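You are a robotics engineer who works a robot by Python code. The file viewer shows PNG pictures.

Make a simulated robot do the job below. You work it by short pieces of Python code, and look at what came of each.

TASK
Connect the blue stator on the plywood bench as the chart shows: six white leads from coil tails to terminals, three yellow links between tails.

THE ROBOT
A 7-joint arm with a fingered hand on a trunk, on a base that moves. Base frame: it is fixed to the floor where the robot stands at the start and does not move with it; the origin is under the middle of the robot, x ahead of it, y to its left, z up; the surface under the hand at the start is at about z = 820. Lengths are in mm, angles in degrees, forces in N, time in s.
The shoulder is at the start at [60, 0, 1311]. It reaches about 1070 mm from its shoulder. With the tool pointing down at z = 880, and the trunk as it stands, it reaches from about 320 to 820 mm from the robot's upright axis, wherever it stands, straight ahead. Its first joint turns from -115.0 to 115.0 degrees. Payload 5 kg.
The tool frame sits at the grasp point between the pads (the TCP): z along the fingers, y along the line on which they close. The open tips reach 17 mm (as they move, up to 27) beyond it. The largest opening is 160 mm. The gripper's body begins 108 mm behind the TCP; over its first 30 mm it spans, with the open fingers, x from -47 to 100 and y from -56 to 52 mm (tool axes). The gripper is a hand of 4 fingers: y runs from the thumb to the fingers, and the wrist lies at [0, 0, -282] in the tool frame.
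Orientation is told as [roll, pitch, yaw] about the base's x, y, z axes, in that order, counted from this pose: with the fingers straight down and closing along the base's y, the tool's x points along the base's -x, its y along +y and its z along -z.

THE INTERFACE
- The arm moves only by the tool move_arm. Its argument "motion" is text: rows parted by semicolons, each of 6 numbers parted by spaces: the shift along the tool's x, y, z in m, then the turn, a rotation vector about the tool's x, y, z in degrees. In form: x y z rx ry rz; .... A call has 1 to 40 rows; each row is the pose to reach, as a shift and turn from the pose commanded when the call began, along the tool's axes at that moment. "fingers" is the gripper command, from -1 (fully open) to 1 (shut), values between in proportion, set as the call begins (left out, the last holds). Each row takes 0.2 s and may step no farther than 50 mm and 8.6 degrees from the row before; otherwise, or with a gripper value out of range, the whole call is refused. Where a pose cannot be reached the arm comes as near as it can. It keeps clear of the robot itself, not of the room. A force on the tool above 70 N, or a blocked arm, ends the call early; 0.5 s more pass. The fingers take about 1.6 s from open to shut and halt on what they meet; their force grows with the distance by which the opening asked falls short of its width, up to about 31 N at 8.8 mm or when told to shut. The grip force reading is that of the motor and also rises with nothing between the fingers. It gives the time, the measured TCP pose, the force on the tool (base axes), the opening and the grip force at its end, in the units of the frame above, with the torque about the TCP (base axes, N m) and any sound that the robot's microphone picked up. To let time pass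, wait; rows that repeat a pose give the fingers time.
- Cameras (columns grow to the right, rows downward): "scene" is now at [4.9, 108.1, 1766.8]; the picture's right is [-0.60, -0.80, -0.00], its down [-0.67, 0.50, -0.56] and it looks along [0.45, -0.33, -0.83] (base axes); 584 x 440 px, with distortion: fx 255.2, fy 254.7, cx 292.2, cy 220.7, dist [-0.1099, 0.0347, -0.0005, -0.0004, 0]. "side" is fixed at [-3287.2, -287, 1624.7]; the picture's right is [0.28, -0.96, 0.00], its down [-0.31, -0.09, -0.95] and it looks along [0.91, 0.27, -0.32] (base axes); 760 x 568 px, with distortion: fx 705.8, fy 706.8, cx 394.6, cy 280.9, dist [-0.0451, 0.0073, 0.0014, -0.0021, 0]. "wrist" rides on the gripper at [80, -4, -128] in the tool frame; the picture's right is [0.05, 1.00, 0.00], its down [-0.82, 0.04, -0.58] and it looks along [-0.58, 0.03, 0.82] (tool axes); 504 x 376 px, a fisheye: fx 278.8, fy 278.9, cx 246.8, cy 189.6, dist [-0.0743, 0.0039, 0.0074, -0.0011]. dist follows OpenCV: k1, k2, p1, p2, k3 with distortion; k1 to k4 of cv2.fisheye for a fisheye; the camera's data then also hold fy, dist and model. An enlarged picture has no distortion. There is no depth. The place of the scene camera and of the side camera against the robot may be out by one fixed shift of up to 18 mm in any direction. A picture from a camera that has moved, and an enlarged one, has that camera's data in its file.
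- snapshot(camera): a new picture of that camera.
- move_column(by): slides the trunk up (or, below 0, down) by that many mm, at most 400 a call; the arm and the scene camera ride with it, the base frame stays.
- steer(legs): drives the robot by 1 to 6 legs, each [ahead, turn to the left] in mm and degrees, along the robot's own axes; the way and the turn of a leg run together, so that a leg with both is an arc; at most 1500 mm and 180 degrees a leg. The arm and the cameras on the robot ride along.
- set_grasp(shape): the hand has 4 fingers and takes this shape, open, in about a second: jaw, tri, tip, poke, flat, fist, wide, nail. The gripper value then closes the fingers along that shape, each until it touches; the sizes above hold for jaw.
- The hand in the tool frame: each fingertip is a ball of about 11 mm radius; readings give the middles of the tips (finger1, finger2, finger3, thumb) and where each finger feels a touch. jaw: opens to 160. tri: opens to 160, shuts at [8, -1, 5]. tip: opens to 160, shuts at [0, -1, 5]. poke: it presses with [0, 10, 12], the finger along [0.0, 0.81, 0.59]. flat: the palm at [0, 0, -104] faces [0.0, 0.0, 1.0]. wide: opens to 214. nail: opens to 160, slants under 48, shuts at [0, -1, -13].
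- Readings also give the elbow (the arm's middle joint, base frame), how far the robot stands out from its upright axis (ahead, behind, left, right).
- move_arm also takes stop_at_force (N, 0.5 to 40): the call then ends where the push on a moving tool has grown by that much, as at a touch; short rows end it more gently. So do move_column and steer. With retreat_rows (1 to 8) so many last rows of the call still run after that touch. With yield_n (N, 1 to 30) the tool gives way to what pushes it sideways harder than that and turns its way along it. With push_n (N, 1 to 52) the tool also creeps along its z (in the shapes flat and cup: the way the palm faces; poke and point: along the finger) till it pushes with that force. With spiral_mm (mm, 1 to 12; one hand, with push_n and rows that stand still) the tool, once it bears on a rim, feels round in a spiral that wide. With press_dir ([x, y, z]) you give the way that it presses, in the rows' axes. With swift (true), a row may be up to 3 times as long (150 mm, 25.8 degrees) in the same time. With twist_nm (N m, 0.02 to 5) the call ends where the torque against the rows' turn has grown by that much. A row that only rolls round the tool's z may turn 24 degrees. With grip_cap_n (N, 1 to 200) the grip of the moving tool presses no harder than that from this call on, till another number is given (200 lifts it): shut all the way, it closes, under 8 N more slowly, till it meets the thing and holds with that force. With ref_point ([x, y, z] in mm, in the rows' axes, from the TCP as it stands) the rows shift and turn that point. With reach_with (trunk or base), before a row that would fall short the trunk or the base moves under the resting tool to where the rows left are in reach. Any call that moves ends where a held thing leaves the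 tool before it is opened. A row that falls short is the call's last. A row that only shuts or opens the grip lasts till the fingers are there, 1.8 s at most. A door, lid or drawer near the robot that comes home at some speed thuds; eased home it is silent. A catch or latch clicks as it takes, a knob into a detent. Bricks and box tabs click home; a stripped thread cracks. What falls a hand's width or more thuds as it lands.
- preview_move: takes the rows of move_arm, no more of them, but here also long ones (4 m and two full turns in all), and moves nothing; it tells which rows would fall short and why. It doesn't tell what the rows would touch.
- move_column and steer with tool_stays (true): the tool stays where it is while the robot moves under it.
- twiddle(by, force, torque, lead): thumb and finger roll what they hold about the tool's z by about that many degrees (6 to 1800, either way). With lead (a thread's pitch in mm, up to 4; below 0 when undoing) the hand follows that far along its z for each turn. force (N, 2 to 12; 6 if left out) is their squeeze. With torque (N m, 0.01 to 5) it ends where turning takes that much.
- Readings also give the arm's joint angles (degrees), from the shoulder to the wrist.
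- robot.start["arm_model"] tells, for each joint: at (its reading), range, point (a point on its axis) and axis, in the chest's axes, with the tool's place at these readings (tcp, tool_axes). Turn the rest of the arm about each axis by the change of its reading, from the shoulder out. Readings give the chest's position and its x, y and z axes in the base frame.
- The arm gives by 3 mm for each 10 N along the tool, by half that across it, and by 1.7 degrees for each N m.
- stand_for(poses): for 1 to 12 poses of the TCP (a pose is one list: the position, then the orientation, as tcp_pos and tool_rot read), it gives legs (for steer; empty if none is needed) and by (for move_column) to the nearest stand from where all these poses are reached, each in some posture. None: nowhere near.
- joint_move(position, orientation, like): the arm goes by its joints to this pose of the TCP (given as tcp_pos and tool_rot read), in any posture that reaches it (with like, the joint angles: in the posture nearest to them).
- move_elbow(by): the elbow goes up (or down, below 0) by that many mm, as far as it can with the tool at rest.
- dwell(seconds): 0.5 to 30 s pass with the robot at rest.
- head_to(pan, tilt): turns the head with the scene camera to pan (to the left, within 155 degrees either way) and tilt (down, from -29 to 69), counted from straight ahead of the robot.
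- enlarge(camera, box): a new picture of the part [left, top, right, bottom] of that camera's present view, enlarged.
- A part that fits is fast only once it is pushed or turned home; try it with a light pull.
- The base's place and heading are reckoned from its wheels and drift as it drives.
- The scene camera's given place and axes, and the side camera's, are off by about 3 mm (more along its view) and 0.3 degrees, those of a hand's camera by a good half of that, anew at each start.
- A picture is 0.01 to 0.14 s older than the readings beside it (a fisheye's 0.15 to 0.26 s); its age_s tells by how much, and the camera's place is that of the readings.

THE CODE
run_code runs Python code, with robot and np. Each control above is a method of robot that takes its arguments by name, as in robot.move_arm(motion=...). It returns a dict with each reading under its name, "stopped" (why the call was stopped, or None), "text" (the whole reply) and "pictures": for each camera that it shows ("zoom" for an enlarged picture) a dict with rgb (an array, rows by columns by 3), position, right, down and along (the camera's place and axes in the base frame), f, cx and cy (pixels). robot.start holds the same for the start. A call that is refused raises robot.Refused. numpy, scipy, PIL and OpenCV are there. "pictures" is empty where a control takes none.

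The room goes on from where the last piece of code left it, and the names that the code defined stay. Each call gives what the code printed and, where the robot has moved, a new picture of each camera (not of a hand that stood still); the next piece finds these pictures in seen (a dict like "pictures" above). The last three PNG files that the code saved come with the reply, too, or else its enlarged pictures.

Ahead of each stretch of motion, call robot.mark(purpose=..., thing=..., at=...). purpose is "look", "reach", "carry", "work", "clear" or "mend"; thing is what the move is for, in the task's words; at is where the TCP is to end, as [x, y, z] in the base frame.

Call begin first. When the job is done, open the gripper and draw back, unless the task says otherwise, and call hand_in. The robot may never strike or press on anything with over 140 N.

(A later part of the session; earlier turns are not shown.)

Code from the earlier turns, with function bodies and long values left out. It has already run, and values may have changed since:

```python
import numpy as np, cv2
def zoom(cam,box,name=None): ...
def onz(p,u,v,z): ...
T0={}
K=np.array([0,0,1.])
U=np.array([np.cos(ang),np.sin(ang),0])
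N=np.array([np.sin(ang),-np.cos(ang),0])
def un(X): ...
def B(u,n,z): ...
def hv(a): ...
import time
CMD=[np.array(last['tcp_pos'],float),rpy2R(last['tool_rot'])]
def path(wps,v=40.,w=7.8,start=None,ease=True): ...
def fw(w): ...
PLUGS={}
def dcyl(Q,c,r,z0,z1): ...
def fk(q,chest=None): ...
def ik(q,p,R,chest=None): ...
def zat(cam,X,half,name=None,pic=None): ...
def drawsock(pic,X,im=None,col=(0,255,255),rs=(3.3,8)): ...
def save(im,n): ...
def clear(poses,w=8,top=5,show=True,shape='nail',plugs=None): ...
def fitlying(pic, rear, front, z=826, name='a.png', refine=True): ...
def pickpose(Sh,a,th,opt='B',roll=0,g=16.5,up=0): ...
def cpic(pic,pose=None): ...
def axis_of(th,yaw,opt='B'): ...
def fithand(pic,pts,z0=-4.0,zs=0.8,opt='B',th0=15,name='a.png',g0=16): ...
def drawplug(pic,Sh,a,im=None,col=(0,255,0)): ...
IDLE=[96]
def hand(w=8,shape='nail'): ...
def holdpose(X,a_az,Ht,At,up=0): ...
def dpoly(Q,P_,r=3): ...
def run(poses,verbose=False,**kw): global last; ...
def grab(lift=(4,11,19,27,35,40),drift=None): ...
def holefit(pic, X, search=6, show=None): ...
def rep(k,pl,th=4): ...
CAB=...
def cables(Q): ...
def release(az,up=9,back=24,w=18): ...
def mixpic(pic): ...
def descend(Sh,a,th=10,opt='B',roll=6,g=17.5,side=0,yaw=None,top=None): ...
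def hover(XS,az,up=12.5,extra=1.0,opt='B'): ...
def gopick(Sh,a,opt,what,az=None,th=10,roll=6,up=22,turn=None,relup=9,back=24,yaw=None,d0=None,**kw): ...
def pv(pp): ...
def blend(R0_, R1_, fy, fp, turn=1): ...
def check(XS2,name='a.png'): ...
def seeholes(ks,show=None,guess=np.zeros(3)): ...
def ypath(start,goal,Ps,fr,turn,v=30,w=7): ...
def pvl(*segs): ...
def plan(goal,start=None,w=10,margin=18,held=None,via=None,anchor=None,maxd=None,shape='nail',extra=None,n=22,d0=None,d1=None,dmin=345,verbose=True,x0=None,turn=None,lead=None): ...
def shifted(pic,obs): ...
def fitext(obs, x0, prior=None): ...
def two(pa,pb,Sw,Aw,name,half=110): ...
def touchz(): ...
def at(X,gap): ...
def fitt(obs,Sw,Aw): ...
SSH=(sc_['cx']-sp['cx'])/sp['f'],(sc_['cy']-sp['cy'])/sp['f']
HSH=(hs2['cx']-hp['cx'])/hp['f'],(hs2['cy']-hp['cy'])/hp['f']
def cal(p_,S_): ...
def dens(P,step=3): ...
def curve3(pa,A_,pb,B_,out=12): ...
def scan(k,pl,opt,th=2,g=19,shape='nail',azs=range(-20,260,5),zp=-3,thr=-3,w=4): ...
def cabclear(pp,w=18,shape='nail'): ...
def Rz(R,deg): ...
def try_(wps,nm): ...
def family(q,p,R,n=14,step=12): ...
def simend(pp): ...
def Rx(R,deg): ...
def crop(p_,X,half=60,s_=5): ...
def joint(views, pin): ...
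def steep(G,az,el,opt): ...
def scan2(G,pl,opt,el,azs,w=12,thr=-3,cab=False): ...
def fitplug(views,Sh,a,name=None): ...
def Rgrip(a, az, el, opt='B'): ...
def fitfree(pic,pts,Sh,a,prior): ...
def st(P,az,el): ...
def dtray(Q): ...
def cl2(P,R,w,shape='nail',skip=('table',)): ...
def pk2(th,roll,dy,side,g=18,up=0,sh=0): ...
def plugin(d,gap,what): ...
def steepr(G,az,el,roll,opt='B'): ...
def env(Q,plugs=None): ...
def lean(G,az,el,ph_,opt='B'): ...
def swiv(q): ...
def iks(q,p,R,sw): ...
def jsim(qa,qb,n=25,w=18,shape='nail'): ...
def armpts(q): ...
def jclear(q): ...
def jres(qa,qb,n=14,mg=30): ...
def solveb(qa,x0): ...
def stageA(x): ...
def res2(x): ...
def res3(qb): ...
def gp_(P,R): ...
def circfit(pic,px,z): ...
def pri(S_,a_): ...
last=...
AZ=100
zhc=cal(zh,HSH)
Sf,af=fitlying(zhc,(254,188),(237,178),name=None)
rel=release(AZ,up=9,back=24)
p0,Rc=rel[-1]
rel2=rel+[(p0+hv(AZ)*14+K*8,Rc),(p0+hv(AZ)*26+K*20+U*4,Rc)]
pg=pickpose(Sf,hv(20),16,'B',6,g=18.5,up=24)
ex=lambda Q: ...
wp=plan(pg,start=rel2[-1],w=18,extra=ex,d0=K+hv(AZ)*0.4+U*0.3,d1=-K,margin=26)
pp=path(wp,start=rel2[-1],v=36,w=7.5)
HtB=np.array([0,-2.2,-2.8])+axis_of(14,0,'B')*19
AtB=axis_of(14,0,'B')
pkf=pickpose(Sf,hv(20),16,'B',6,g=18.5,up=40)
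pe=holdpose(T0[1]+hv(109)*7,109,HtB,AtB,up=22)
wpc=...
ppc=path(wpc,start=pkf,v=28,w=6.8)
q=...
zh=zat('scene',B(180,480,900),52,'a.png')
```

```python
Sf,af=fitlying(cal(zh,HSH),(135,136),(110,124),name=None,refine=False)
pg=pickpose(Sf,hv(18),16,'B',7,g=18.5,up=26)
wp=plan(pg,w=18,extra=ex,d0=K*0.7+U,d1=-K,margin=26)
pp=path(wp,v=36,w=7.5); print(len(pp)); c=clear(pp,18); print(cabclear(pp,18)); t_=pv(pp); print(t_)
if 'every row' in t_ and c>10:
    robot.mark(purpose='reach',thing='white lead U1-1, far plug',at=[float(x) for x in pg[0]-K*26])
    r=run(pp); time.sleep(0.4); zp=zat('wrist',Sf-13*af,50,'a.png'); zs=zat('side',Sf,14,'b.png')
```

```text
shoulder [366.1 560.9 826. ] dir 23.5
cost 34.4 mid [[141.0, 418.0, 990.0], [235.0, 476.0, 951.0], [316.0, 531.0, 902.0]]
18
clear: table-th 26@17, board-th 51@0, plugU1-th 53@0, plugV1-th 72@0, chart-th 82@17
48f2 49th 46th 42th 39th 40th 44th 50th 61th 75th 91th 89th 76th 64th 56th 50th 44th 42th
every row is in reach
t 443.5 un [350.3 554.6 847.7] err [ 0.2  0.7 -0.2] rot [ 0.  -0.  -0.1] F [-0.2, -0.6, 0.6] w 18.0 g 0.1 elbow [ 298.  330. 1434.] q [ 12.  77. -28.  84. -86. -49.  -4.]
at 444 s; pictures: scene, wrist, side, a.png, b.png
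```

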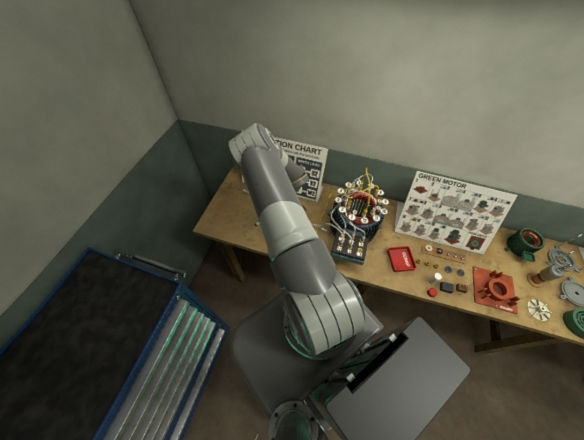

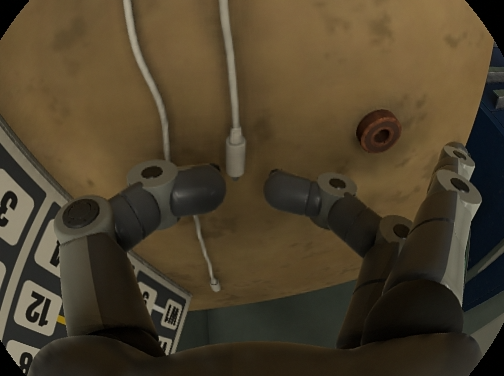

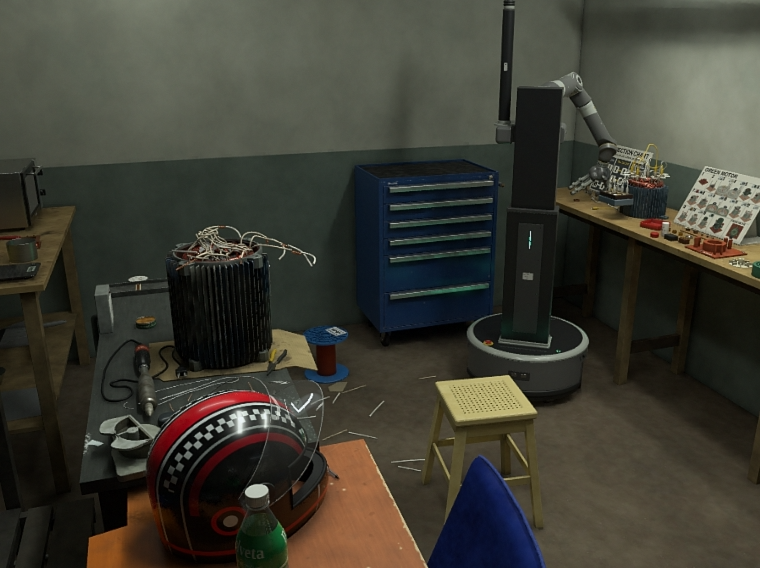

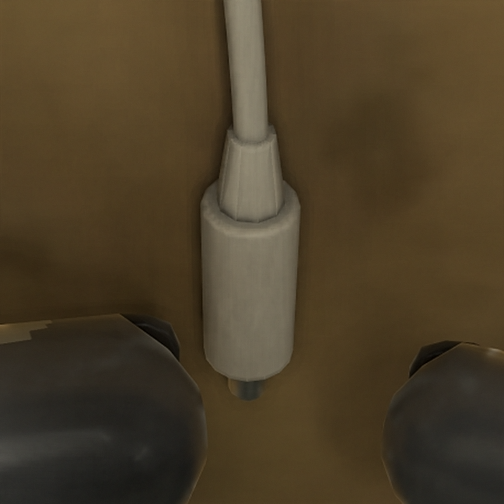

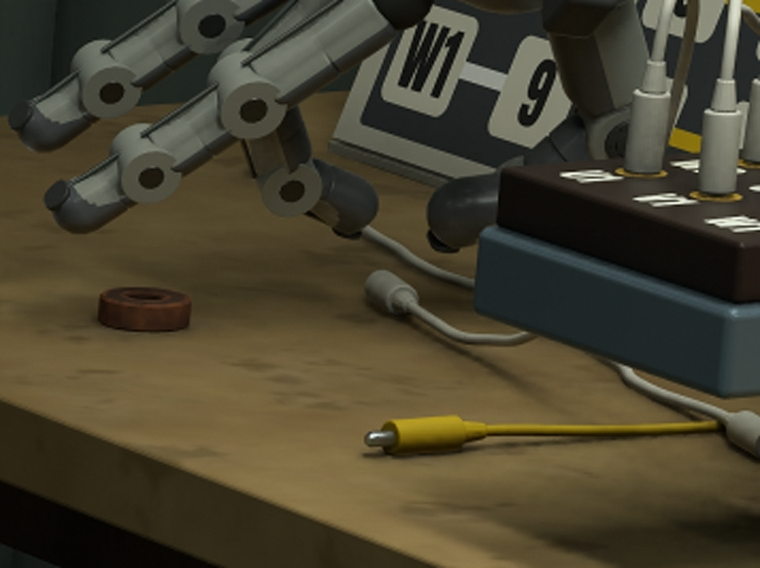

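```python
Sh,a=fitlying(mixpic(zp),(250,210),(248,358))
pw=mixpic(robot.snapshot(camera='wrist')['pictures']['wrist'])
c5=np.array([un(onz(pw,*q,822.2)) for q in [(127,0),(133,50),(152,85),(164,120),(167,160),(195,215),(203,250),(212,278)]]); print(c5.round())
ring=un(onz(pw,380,133,830)); print('ring',ring,np.linalg.norm(onz(pw,380,133,830)-onz(pw,401,130,830)))
az0=np.degrees(np.arctan2(a[1],a[0])); IDLE[0]=125
def tst(th,roll,dy,idle=125,w=17):
    IDLE[0]=idle; P,R=pickpose(Sh,hv(az0+dy),th,'B',roll,g=18.5); P=P-K*2; C_,r_,nm=hand(w); W=C_@R.T+P; Q=np.stack([W@U,W@N,W[:,2]],1)
    d1=dpoly(Q,c5,2.2)-r_; d2=dcyl(Q,ring[:2],16,820,830)-r_; IDLE[0]=125; return '%.1f%s %.1f'%(d1.min(),nm[np.argmin(d1)],d2.min())
for th in (10,16):
    for roll in (2,4,7):
        print(th,roll,' | '.join('%d: %s / %s'%(dy,tst(th,roll,dy),tst(th,roll,dy,108).split()[1]) for dy in (-10,-5,0,5,10)))
```

```text
shoulder [367.2 563.8 826. ] dir 18.3
[[244. 579. 822.]
 [270. 587. 822.]
 [293. 587. 822.]
 [316. 590. 822.]
 [346. 602. 822.]
 [410. 610. 822.]
 [471. 627. 822.]
 [550. 648. 822.]]
ring [360.1 466.6 830. ] 17.178376510495024
10 2 -10: -0.7th 6.7 / -6.0 | -5: -1.1th 5.3 / -8.9 | 0: -1.3th 5.9 / -7.4 | 5: -1.4th 8.6 / -2.4 | 10: -1.5th 13.4 / 4.6
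10 4 -10: -2.3th 9.5 / -5.5 | -5: -2.5th 8.3 / -7.7 | 0: -2.8th 8.9 / -6.6 | 5: -2.8th 11.1 / -2.0 | 10: -2.8th 15.4 / 4.8
10 7 -10: -4.7th 14.0 / -1.9 | -5: -4.8th 12.7 / -4.3 | 0: -5.0th 12.7 / -4.2 | 5: -5.0th 14.6 / -0.5 | 10: -4.9th 18.3 / 5.5
16 2 -10: -1.1th 4.3 / -8.8 | -5: -1.4th 2.9 / -8.9 | 0: -1.7th 4.0 / -7.8 | 5: -1.7th 7.4 / -2.3 | 10: -1.9th 12.9 / 4.7
16 4 -10: -2.7th 6.7 / -6.1 | -5: -2.9th 5.6 / -9.0 | 0: -3.1th 6.5 / -7.5 | 5: -3.2th 9.5 / -2.4 | 10: -3.2th 14.6 / 4.6
16 7 -10: -5.1th 11.0 / -4.3 | -5: -5.1th 10.2 / -5.8 | 0: -5.3th 10.7 / -5.1 | 5: -5.3th 12.9 / -1.2 | 10: -5.1th 17.1 / 4.9
at 444 s; pictures: a.png
```

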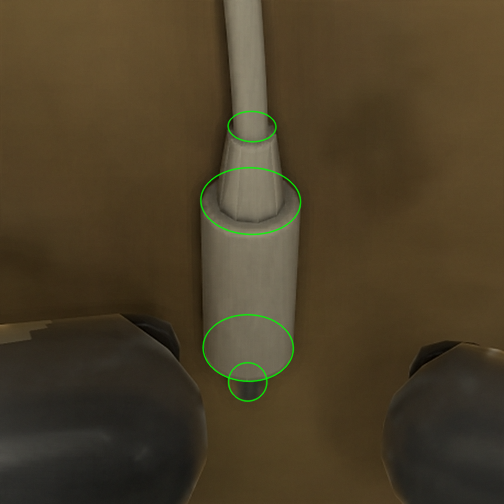

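```python
r=descend(Sh,a,th=13,opt='B',roll=3.5,g=19,yaw=az0+6.5); print(r['touch'],r['fingertips'])
zp=zoom('wrist',[197,130,297,230],'a.png'); zs=zat('side',Sf,14,'b.png')
```

```text
t 446.4 un [350.  556.4 823.1] err [-0.3 -0.3 -0. ] rot [0.1 0.1 0.1] F [0.9, 0.2, 0.3] w 18.1 g 0.1 elbow [ 309.  324. 1409.] q [ 10.  81. -30.  81. -88. -47.  -7.] STOP stopped in row 12: the force on the tool changed by as much as was ask
above plan 1.4
Traceback (most recent call last):
  File "code268", line 1, in <module>
    r=descend(Sh,a,th=13,opt='B',roll=3.5,g=19,yaw=az0+6.5); print(r['touch'],r['fingertips'])
                                                                   ~^^^^^^^^^
KeyError: 'touch'
at 446 s; pictures: scene, wrist, side
```

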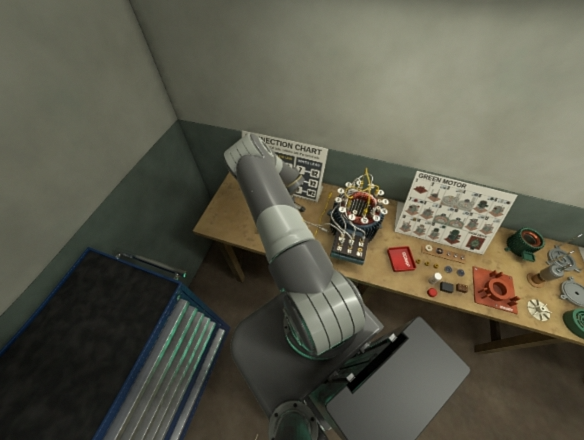

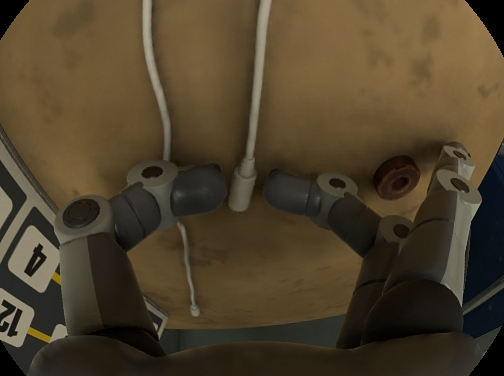

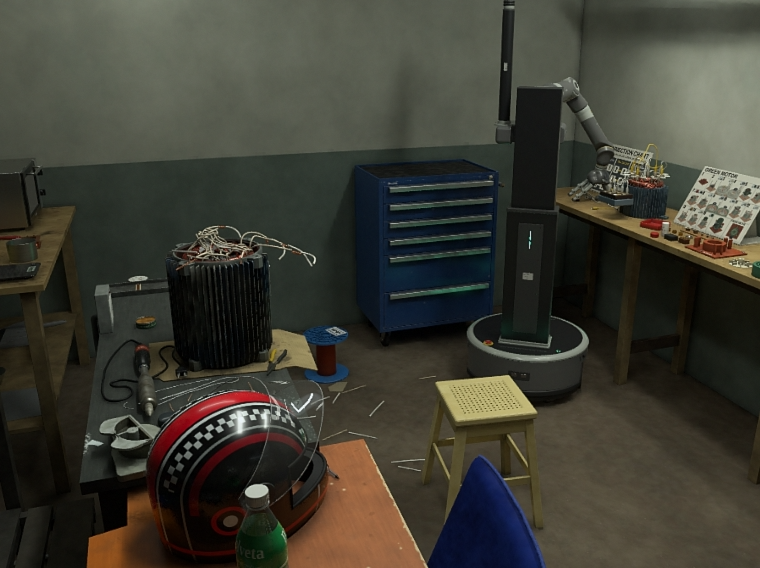

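```python
print(last['text'][:600]); zp=zoom('wrist',[197,130,297,230],'a.png'); zs=zat('side',Sf,14); save(crop(cal(zs,SSH),Sh-a*15+K*8,130,3)['rgb'],'b.png')
S_,a_=fitlying(cpic(zp),(250,185),(226,378),z=826,name='c.png'); print('tool',CMD[1].T@(S_-CMD[0]),CMD[1].T@a_)
```

```text
time: 446.4
tcp_pos: [606.3, -254.0, 823.1]
tool_rot: [3.7, -12.9, 24.0]
contact_force: [0.9, 0.2, 0.3]
torque: [0.0, -0.01, 0.0]
width: 18.1
grip_force: 0.1
shape: nail
fingertips: [[29.9, 124.0, -13.7], [0.0, 18.8, -12.9], [-29.2, 125.0, -15.4], [-0.1, -21.8, -14.4]]
joint angles: [9.7, 81.2, -29.5, 80.8, -88.5, -47.2, -6.9]
elbow: [439.1, -87.2, 1409.0]
joints allow a turn about the tool's z of: [170.0, -170.0]
trunk travel left (down, up): [-993.0, -3.0]
robot x, y, heading: [-1.0, 2.5, -0.1]
stands out: [649.0, 302.0, 345.0, 355.0]
chest position: [-0.7, -0.5, 1384.4]
chest axes: [[1.0, 0
shoulder [370.5 564.9 826. ] dir 18.2
tool [-21.5  -4.2   1.7] [-1.  -0.1  0.2]
at 446 s; pictures: a.png, b.png, c.png
```

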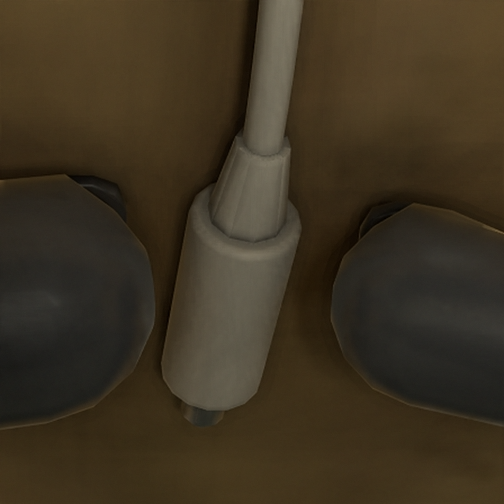

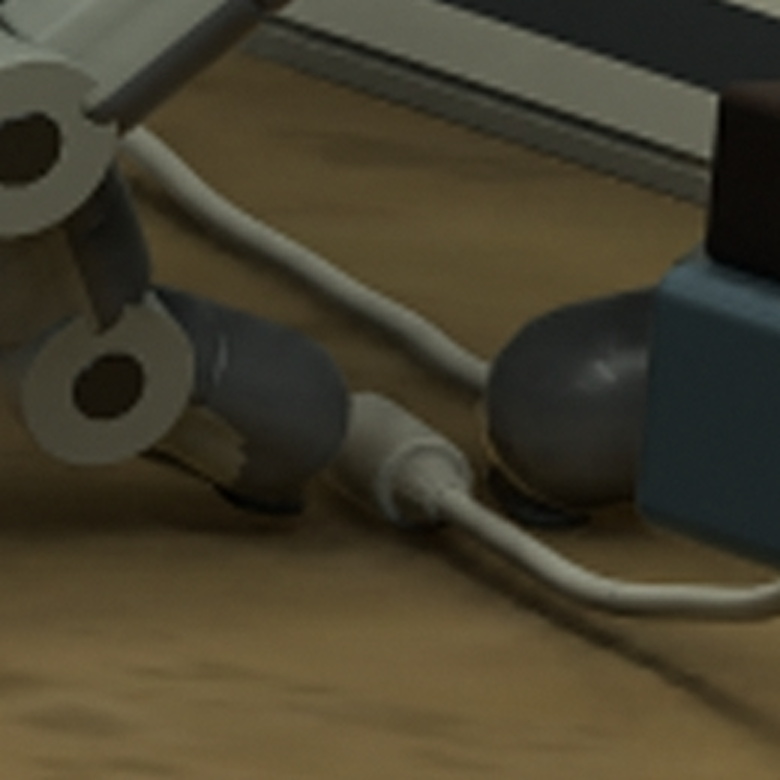

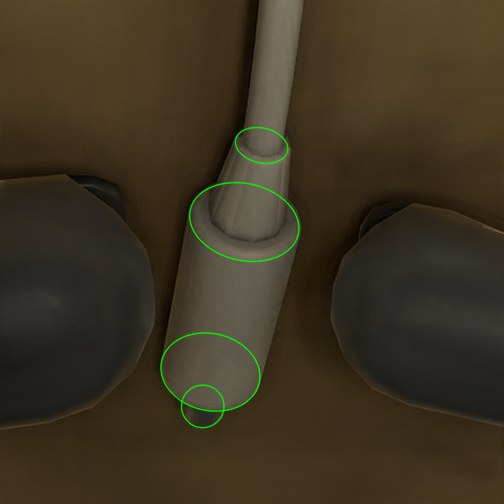

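```python
p0,Rc=CMD[0].copy(),CMD[1]
r=run([(p0-K*1.6,Rc)]); r=grab()
robot.mark(purpose='carry',thing='white lead U1-1, far plug to tail 1',at=[float(x) for x in holdpose(T0[1],108,HtB,AtB)[0]])
p0,Rc=CMD[0].copy(),CMD[1]
r=run([(p0+K*h-U*d,Rc) for h,d in ((4,0),(11,0),(19,1),(28,2.5),(36,5),(41,7))],fingers=1,grip_cap_n=20); time.sleep(0.4); print(r['fingertips'])
zp=zoom('wrist',[210,146,284,220],'a.png')
```

```text
t 446.6 un [349.9 556.5 823.1] err [-0.4 -0.2  1.6] rot [0.1 0.1 0.1] F [-0.2, -0.9, 0.8] w 18.1 g 0.1 elbow [ 309.  324. 1409.] q [ 10.  81. -30.  81. -88. -47.  -7.] 
t 448.8 un [350.  555.9 822.8] err [-0.3 -0.8  0.7] rot [ 0.6  0.3 -0. ] F [-0.5, 1.9, 3.6] w 5.4 g 6.5 elbow [ 309.  323. 1407.] q [ 10.  81. -30.  80. -89. -48.  -6.] 
    ['mean force: [-0.47, 1.08, 4.17]', 'touch: [[32.2, 111.8, 3.1], [-1.3, 3.9, -4.9], -, [-2.7, -7.3, -5.6]]']
   tips [[29.6, 111.8, -6.3], [0.3, 11.5, -12.1], [-29.4, 102.1, 1.4], [-0.2, -16.1, -13.2]]
t 450.5 un [342.6 557.6 861.5] err [-0.7  0.8 -1.6] rot [-0.  -0.2  0. ] F [0.4, -0.1, -0.8] w 2.0 g 17.4 elbow [ 312.  316. 1446.] q [  9.  76. -31.  86. -90. -49.  -7.] 
    ['touch: [-, [-1.6, 4.2, -2.4], -, [-3.4, -6.8, -1.7]]']
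[[29.6, 105.6, 0.8], [0.0, 11.6, -11.0], [-30.1, 102.7, -0.1], [0.5, -15.1, -12.8]]
at 450 s; pictures: scene, wrist, side, a.png
```

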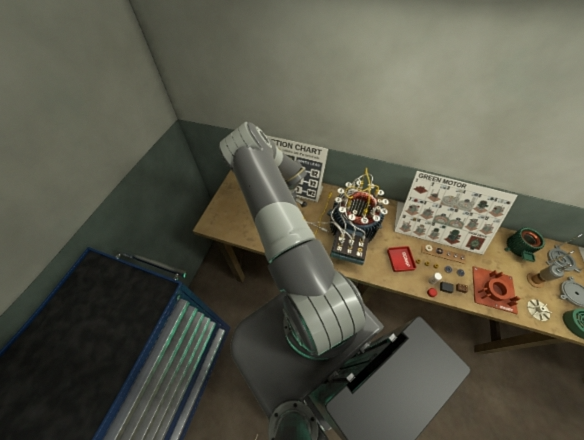

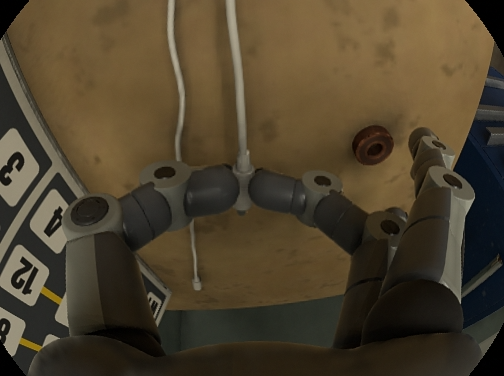

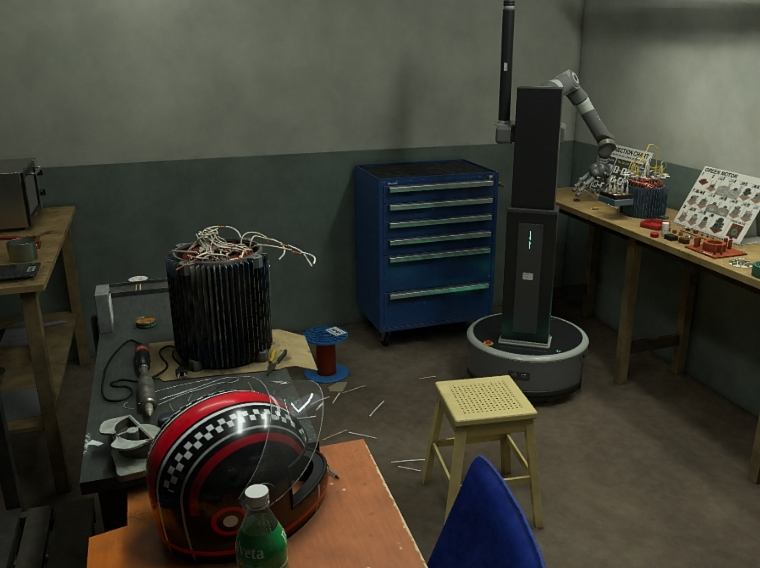

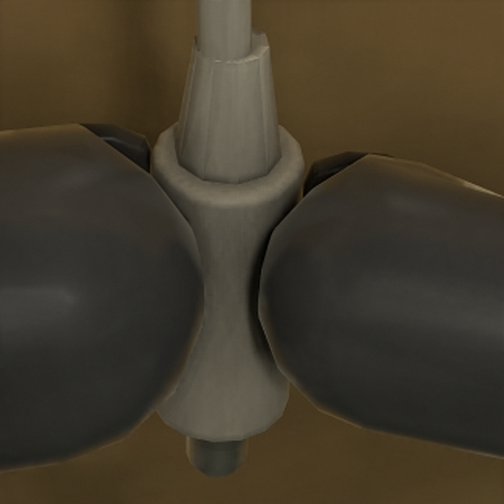

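```python
pts={'rear':[(152,160),(165,132),(304,165),(290,132),(190,200),(230,207),(275,198)],'front':[(160,415),(185,434),(220,440),(260,431),(284,410)],'cone':[(195,42),(205,58),(235,62),(268,48)],'tip':[(215,476),(190,460),(243,462)]}
Ht,At=fithand(zp,pts,z0=touchz()-0.6,zs=0.6,opt='B',th0=12,g0=19); IDLE[0]=96
for az in (104,106,108,110,112): print(az,cl2(*holdpose(T0[1],az,Ht,At),2))
AZ=max((104,106,108,110,112),key=lambda az:cl2(*holdpose(T0[1],az,Ht,At),2)[0][0])
pe=holdpose(T0[1]+hv(AZ)*8,AZ,Ht,At,up=22)
ex2=lambda Q: np.min([dpoly(Q,c,6) for k,c in CAB.items() if k!='L6'],0); del CAB['L6']
wpc=plan(pe,w=4,held=(Ht,At),d0=K-U*0.5,d1=-K*0.4-hv(AZ)*0.6,extra=cables,margin=22)
ppc=path(wpc,v=28,w=6.8); print(len(ppc)); c=clear(ppc,4); print(cabclear(ppc,4)); t_=pv(ppc+[holdpose(T0[1],AZ,Ht,At,up=-5)]); print(AZ,t_)
if 'every row' in t_ and c>7:
    r=run(ppc,fingers=1,grip_cap_n=20); time.sleep(0.5)
    zp=zoom('wrist',[210,146,284,220],'a.png'); zh=zat('scene',B(30,540,1020),45,'b.png'); zs=zat('side',B(20,540,1030),40,'c.png')
```

```text
g 20.3 y -2.3 z -2.3 tilt 7.6 yaw 0.8 rms 0.6 pin [-27.   -2.    1.3]
104 [(2.7, 'plug2', 'th'), (10.0, 'labels', 'idle'), (10.3, 'plug12', 'f2')]
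106 [(3.9, 'plug2', 'th'), (7.0, 'labels', 'idle'), (9.2, 'plug12', 'f2')]
108 [(4.2, 'labels', 'idle'), (5.1, 'plug2', 'th'), (8.2, 'plug12', 'f2')]
110 [(1.4, 'labels', 'idle'), (6.3, 'plug2', 'th'), (7.1, 'plug12', 'f2')]
112 [(-1.1, 'labels', 'idle'), (6.0, 'plug12', 'f2'), (7.4, 'plug2', 'th')]
cost 37.7 mid [[259.0, 544.0, 968.0], [159.0, 526.0, 1048.0], [61.0, 518.0, 1081.0]]
20
clear: labels-idle 14@19, plug2-th 16@19, plug12-f2 19@19, tails-th 34@19, table-idle 37@0
90ca 92ca 101ca 108ca 113ca 110id 85id 63id 51id 47id 49id 33id 22id 26id 39th 32th 26th 21th 16th 14th
108 every row is in reach
t 455.0 un [  14.   536.3 1066.3] err [ 1.1  0.6 -0.4] rot [ 0.  -0.  -0.1] F [-0.2, 1.0, -0.2] w 1.3 g 20.3 elbow [ 412.  140. 1297.] q [ -23.   98.  -40.  136. -143.   65.  -43.] 
    ['touch: [-, [-3.4, 4.8, -2.1], -, [-3.8, -6.7, -0.7]]']
at 455 s; pictures: scene, wrist, side, a.png, b.png, c.png
```

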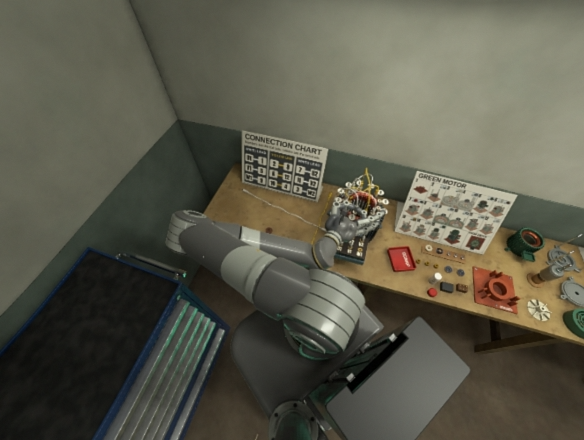

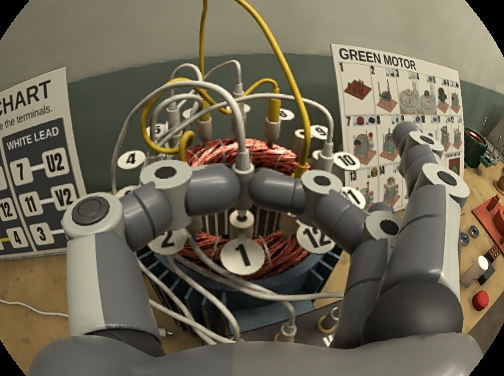

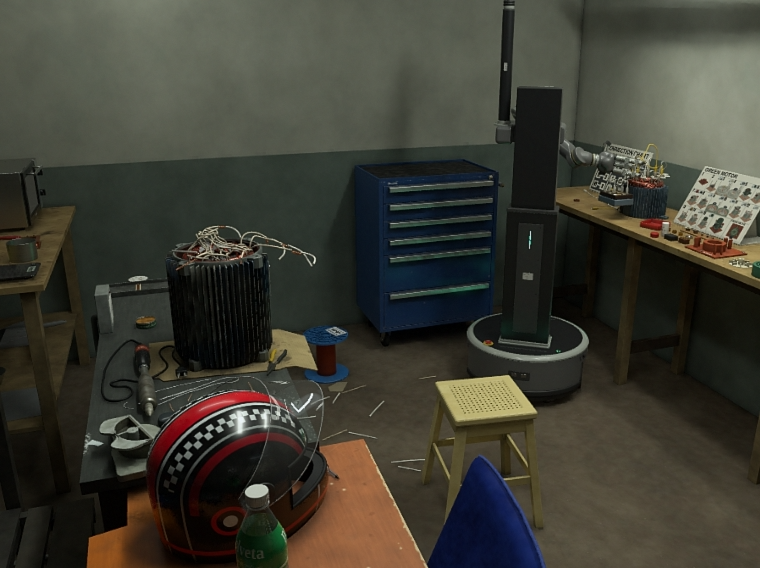

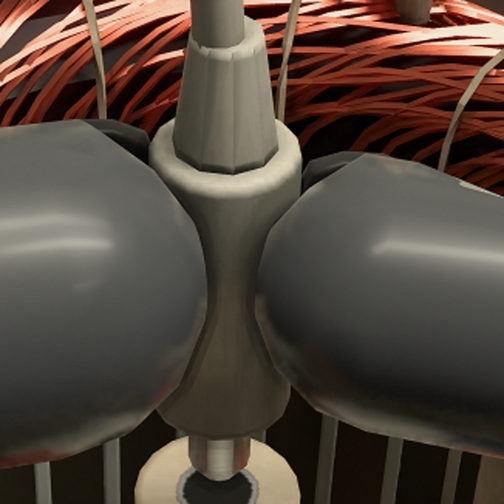

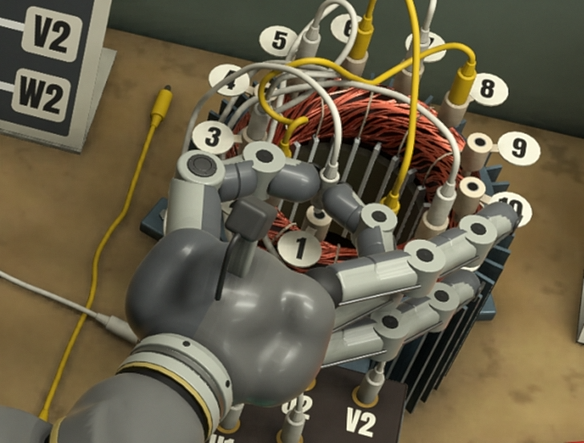

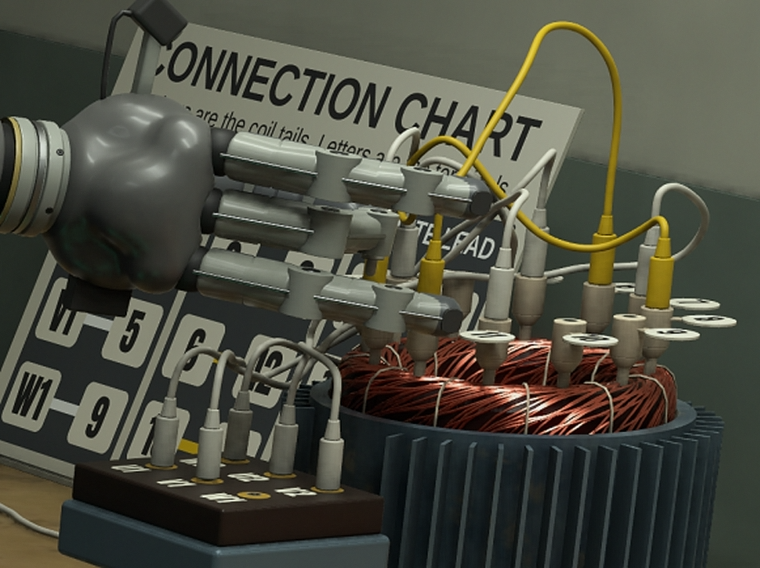

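```python
pts={'rear':[(150,152),(163,125),(302,158),(288,126),(188,192),(228,199),(273,190)],'front':[(160,412),(185,433),(222,439),(262,430),(287,408)],'cone':[(189,28),(200,43),(232,47),(263,32)],'tip':[(218,481),(193,463),(246,465)]}
Ht,At=fithand(zp,pts,z0=touchz()-0.6,zs=0.6,opt='B',th0=8,g0=20)
pw=robot.snapshot(camera='wrist')['pictures']['wrist']; z1=cpic(zat('wrist',T0[1],30,None,pw))
X1,r1,s1=holefit(z1,T0[1]); print(un(X1-T0[1]),r1,s1)
save(np.hstack([z1['rgb'],drawsock(z1,X1)]),'b.png')
Sw=CMD[0]+CMD[1]@Ht; Aw=CMD[1]@At; print(un(Sw-T0[1]),un(Aw*100))
hs=cal(zat('scene',T0[1]+K*20,18),HSH); c_=crop(hs,T0[1]+K*25,110,4); im=drawsock(c_,T0[1],drawplug(c_,Sw,Aw)); save(im,'c.png')
```

```text
g 19.7 y -2.5 z -2.2 tilt 5.4 yaw 1.7 rms 1.1 pin [-26.6  -1.7   0.3]
[-0.1 -0.3  0. ] 3.265403982196151 24.87762730272658
[ 2.4 -8.3 22.6] [ -0.4  -4.  -99.9]
at 455 s; pictures: a.png, b.png, c.png
```

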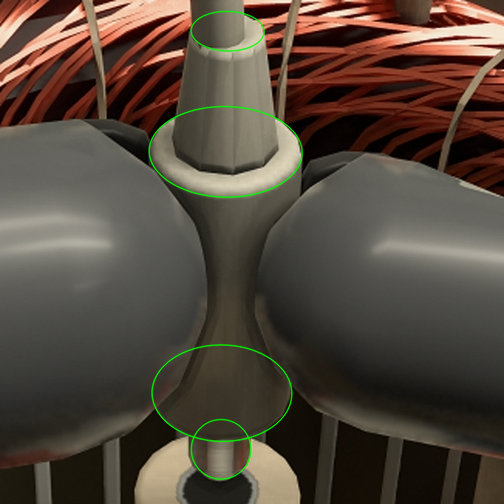

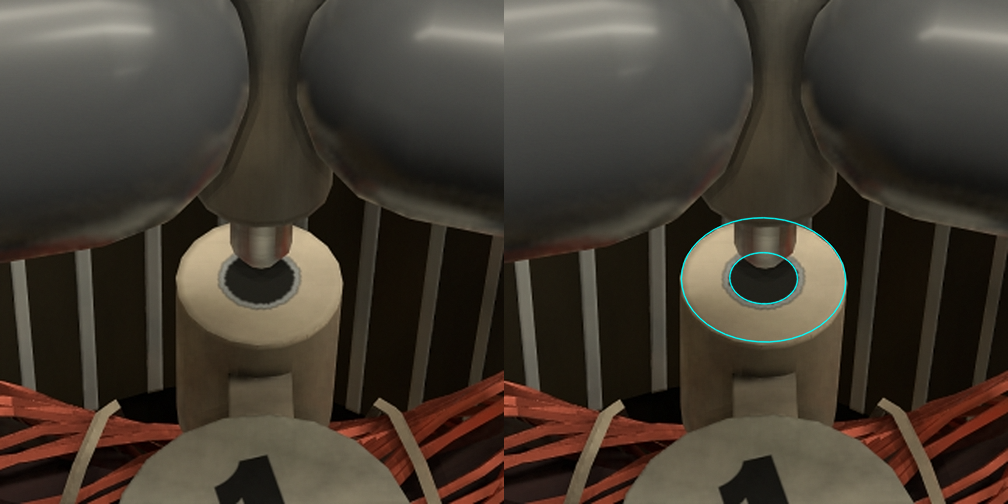

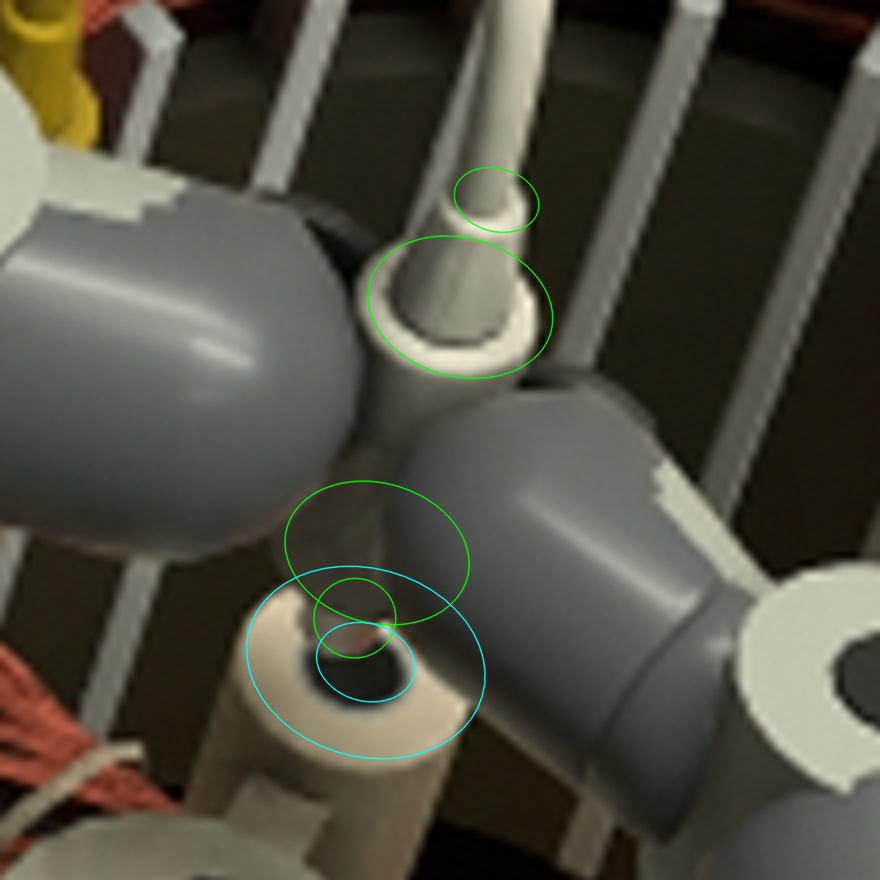

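```python
XS=T0[1]+(X1-T0[1])-0.2*N
for az in (104,105,106,107,108): print(az,cl2(*holdpose(T0[1],az,Ht,At),2))
AZ=106.5
r=hover(XS,AZ,up=13,extra=0.5); d,gap=check(XS)
Sw=CMD[0]+CMD[1]@Ht; Aw=CMD[1]@At
ss=cal(zat('side',T0[1]+K*15,14),SSH); cs_=crop(ss,T0[1]+K*12,90,4); im=drawsock(cs_,T0[1],drawplug(cs_,Sw+T0[1]-XS,Aw)); save(np.hstack([cs_['rgb'],im]),'b.png')
hs=cal(zat('scene',T0[1]+K*20,18),HSH); ch_=crop(hs,T0[1]+K*18,100,4); im=drawsock(ch_,T0[1],drawplug(ch_,Sw+T0[1]-XS,Aw)); save(im,'c.png')
```

```text
104 [(2.8, 'plug2', 'th'), (9.6, 'labels', 'idle'), (10.4, 'plug12', 'f2')]
105 [(3.4, 'plug2', 'th'), (8.2, 'labels', 'idle'), (9.9, 'plug12', 'f2')]
106 [(4.0, 'plug2', 'th'), (6.8, 'labels', 'idle'), (9.3, 'plug12', 'f2')]
107 [(4.6, 'plug2', 'th'), (5.4, 'labels', 'idle'), (8.8, 'plug12', 'f2')]
108 [(4.1, 'labels', 'idle'), (5.2, 'plug2', 'th'), (8.3, 'plug12', 'f2')]
t 456.1 un [   9.   542.  1055.8] err [-1.2 -0.8 -1.4] rot [-0.  -0.2 -0.3] F [-0.2, 0.6, 0.0] w 1.3 g 19.4 elbow [ 411.  144. 1290.] q [ -22.   99.  -39.  132. -139.   64.  -45.] 
    ['touch: [-, [-4.1, 4.3, -2.3], -, [-3.7, -7.5, -0.9]]']
socket [  13.3  541.4 1024.8] offset [ 0.  0. -6.]
at 456 s; pictures: scene, wrist, side, a.png, b.png, c.png
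```

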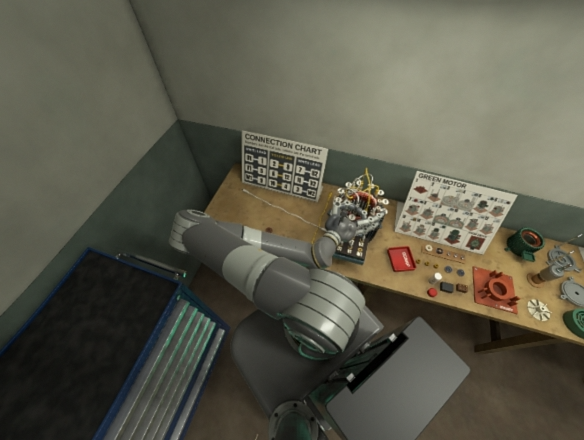

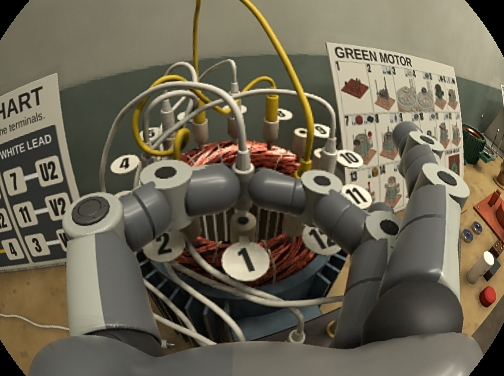

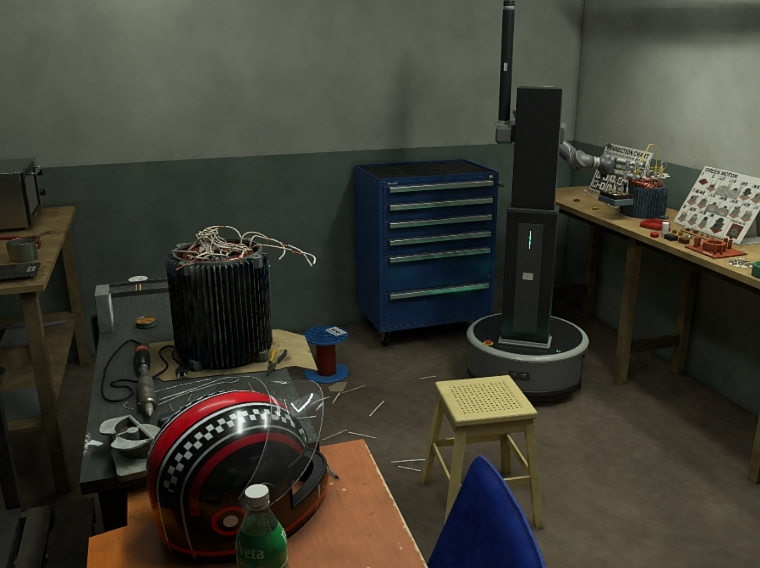

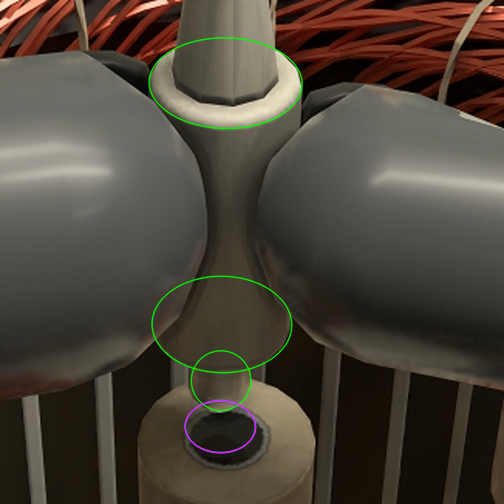

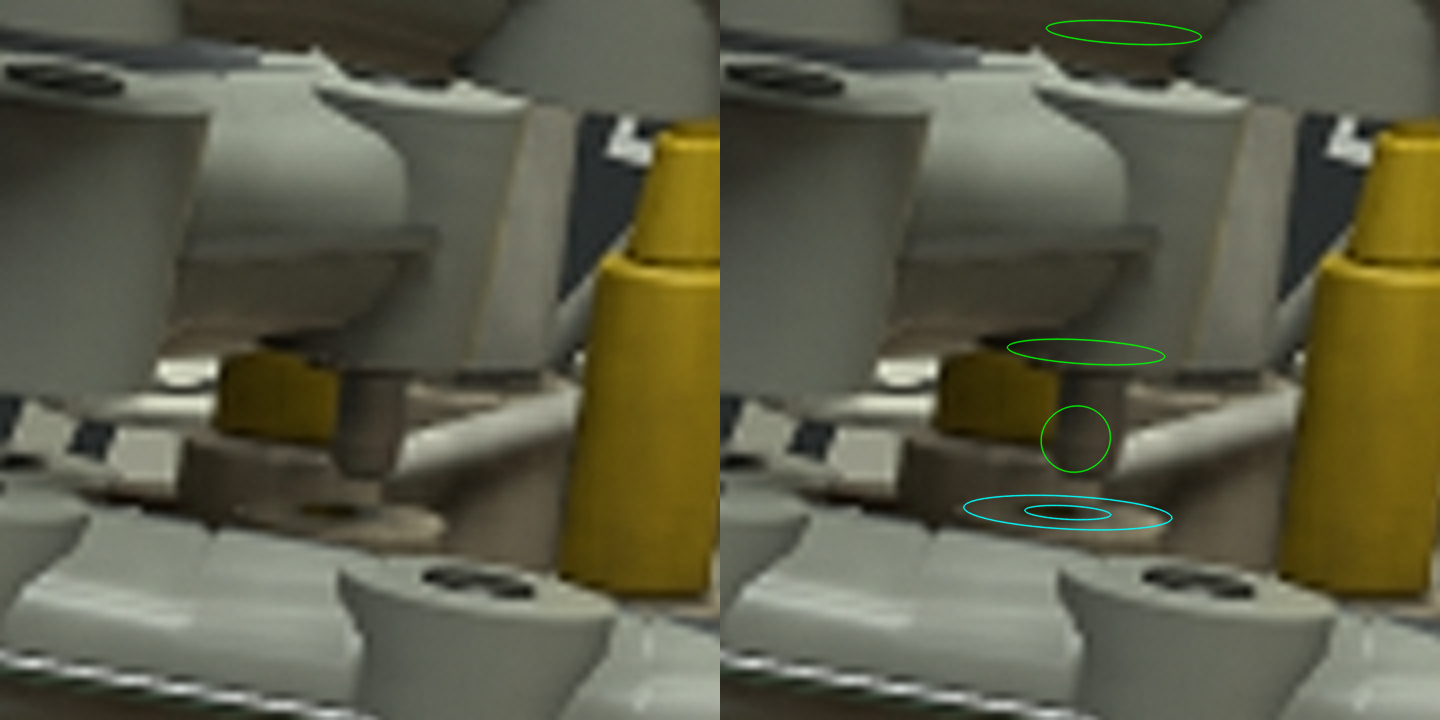

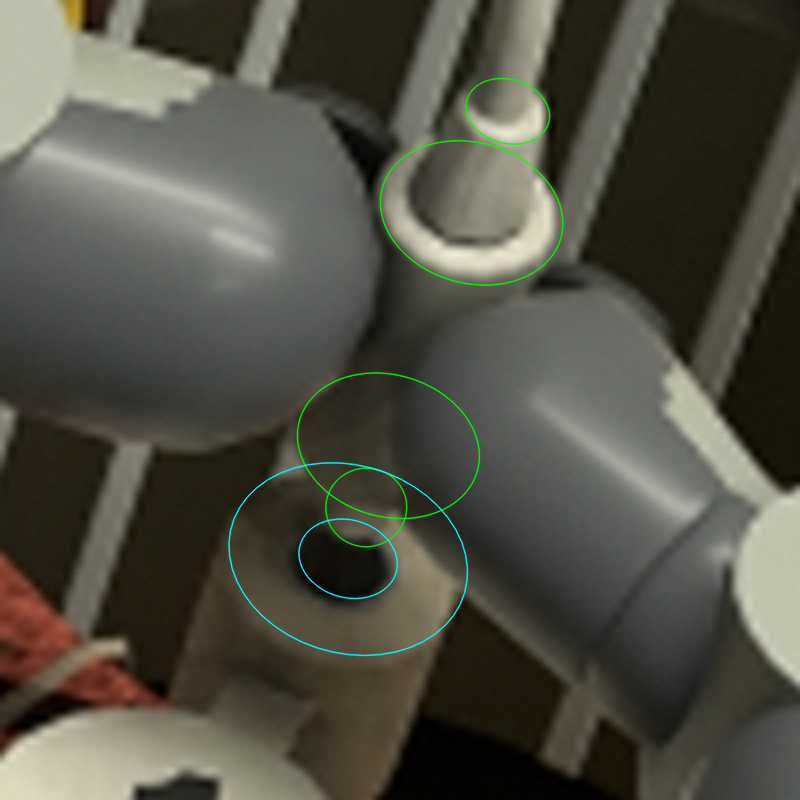

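```python
cb=cpic(zoom('wrist',[210,156,284,230])); pin=Sw+7*Aw
e=joint([(cb,pin,(-8,-12)),(cs_,pin,(20,7)),(ch_,pin,(-1,-12))],pin)
if np.linalg.norm(e[:2])<2.5:
    r,ok=plugin(d-e*[1,1,0],gap+e[2],'white lead U1-1 into tail 1'); print(ok)
    zp=zoom('wrist',[210,156,284,230],'a.png'); zh=zat('scene',B(60,540,960),55,'b.png')
```

```text
pin is off by [ 0.1  1.9 -0.7] res [ 0.   0.2 -0.1  0.   0.2 -0.3]
t 458.4 un [  11.1  542.5 1051.4] err [ 1.   1.6 -0. ] rot [-0.  -0.2 -0.2] F [0.3, 0.7, 0.1] w 1.3 g 20.1 elbow [ 408.  144. 1287.] q [ -22.  100.  -39.  132. -138.   64.  -45.] STOP stopped in row 9: the force on the tool changed by as much as was aske
    ['touch: [-, [-3.9, 3.4, -2.1], -, [-3.1, -6.3, -1.1]]']
went [-0.1 -1.9 -5.8]
pin in by about 3.2
t 461.1 un [   9.8  540.2 1043.2] err [-0.3 -0.8  4.6] rot [ 0.1 -0.3 -0.2] F [1.0, -0.4, 8.2] w 0.9 g 20.7 elbow [ 405.  145. 1280.] q [ -22.  101.  -38.  130. -137.   64.  -46.] 
    ['touch: [-, [-0.1, 3.9, -2.0], -, [-1.1, -6.5, -2.1]]', 'heard: snap']
went [  0.    0.  -12.8]
t 461.9 un [  10.2  540.1 1043.3] err [ 0.1 -0.8  0.3] rot [ 0.2 -0.  -0.2] F [-1.1, -0.7, -6.1] w 0.7 g 20.0 elbow [ 412.  142. 1285.] q [ -22.  100.  -38.  131. -137.   64.  -46.] 
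    ['mean force: [-0.46, -1.05, -4.82]', 'touch: [-, [-1.0, 5.3, -1.9], -, [0.2, -6.6, -1.6]]']
True
at 462 s; pictures: scene, wrist, side, a.png, b.png
```

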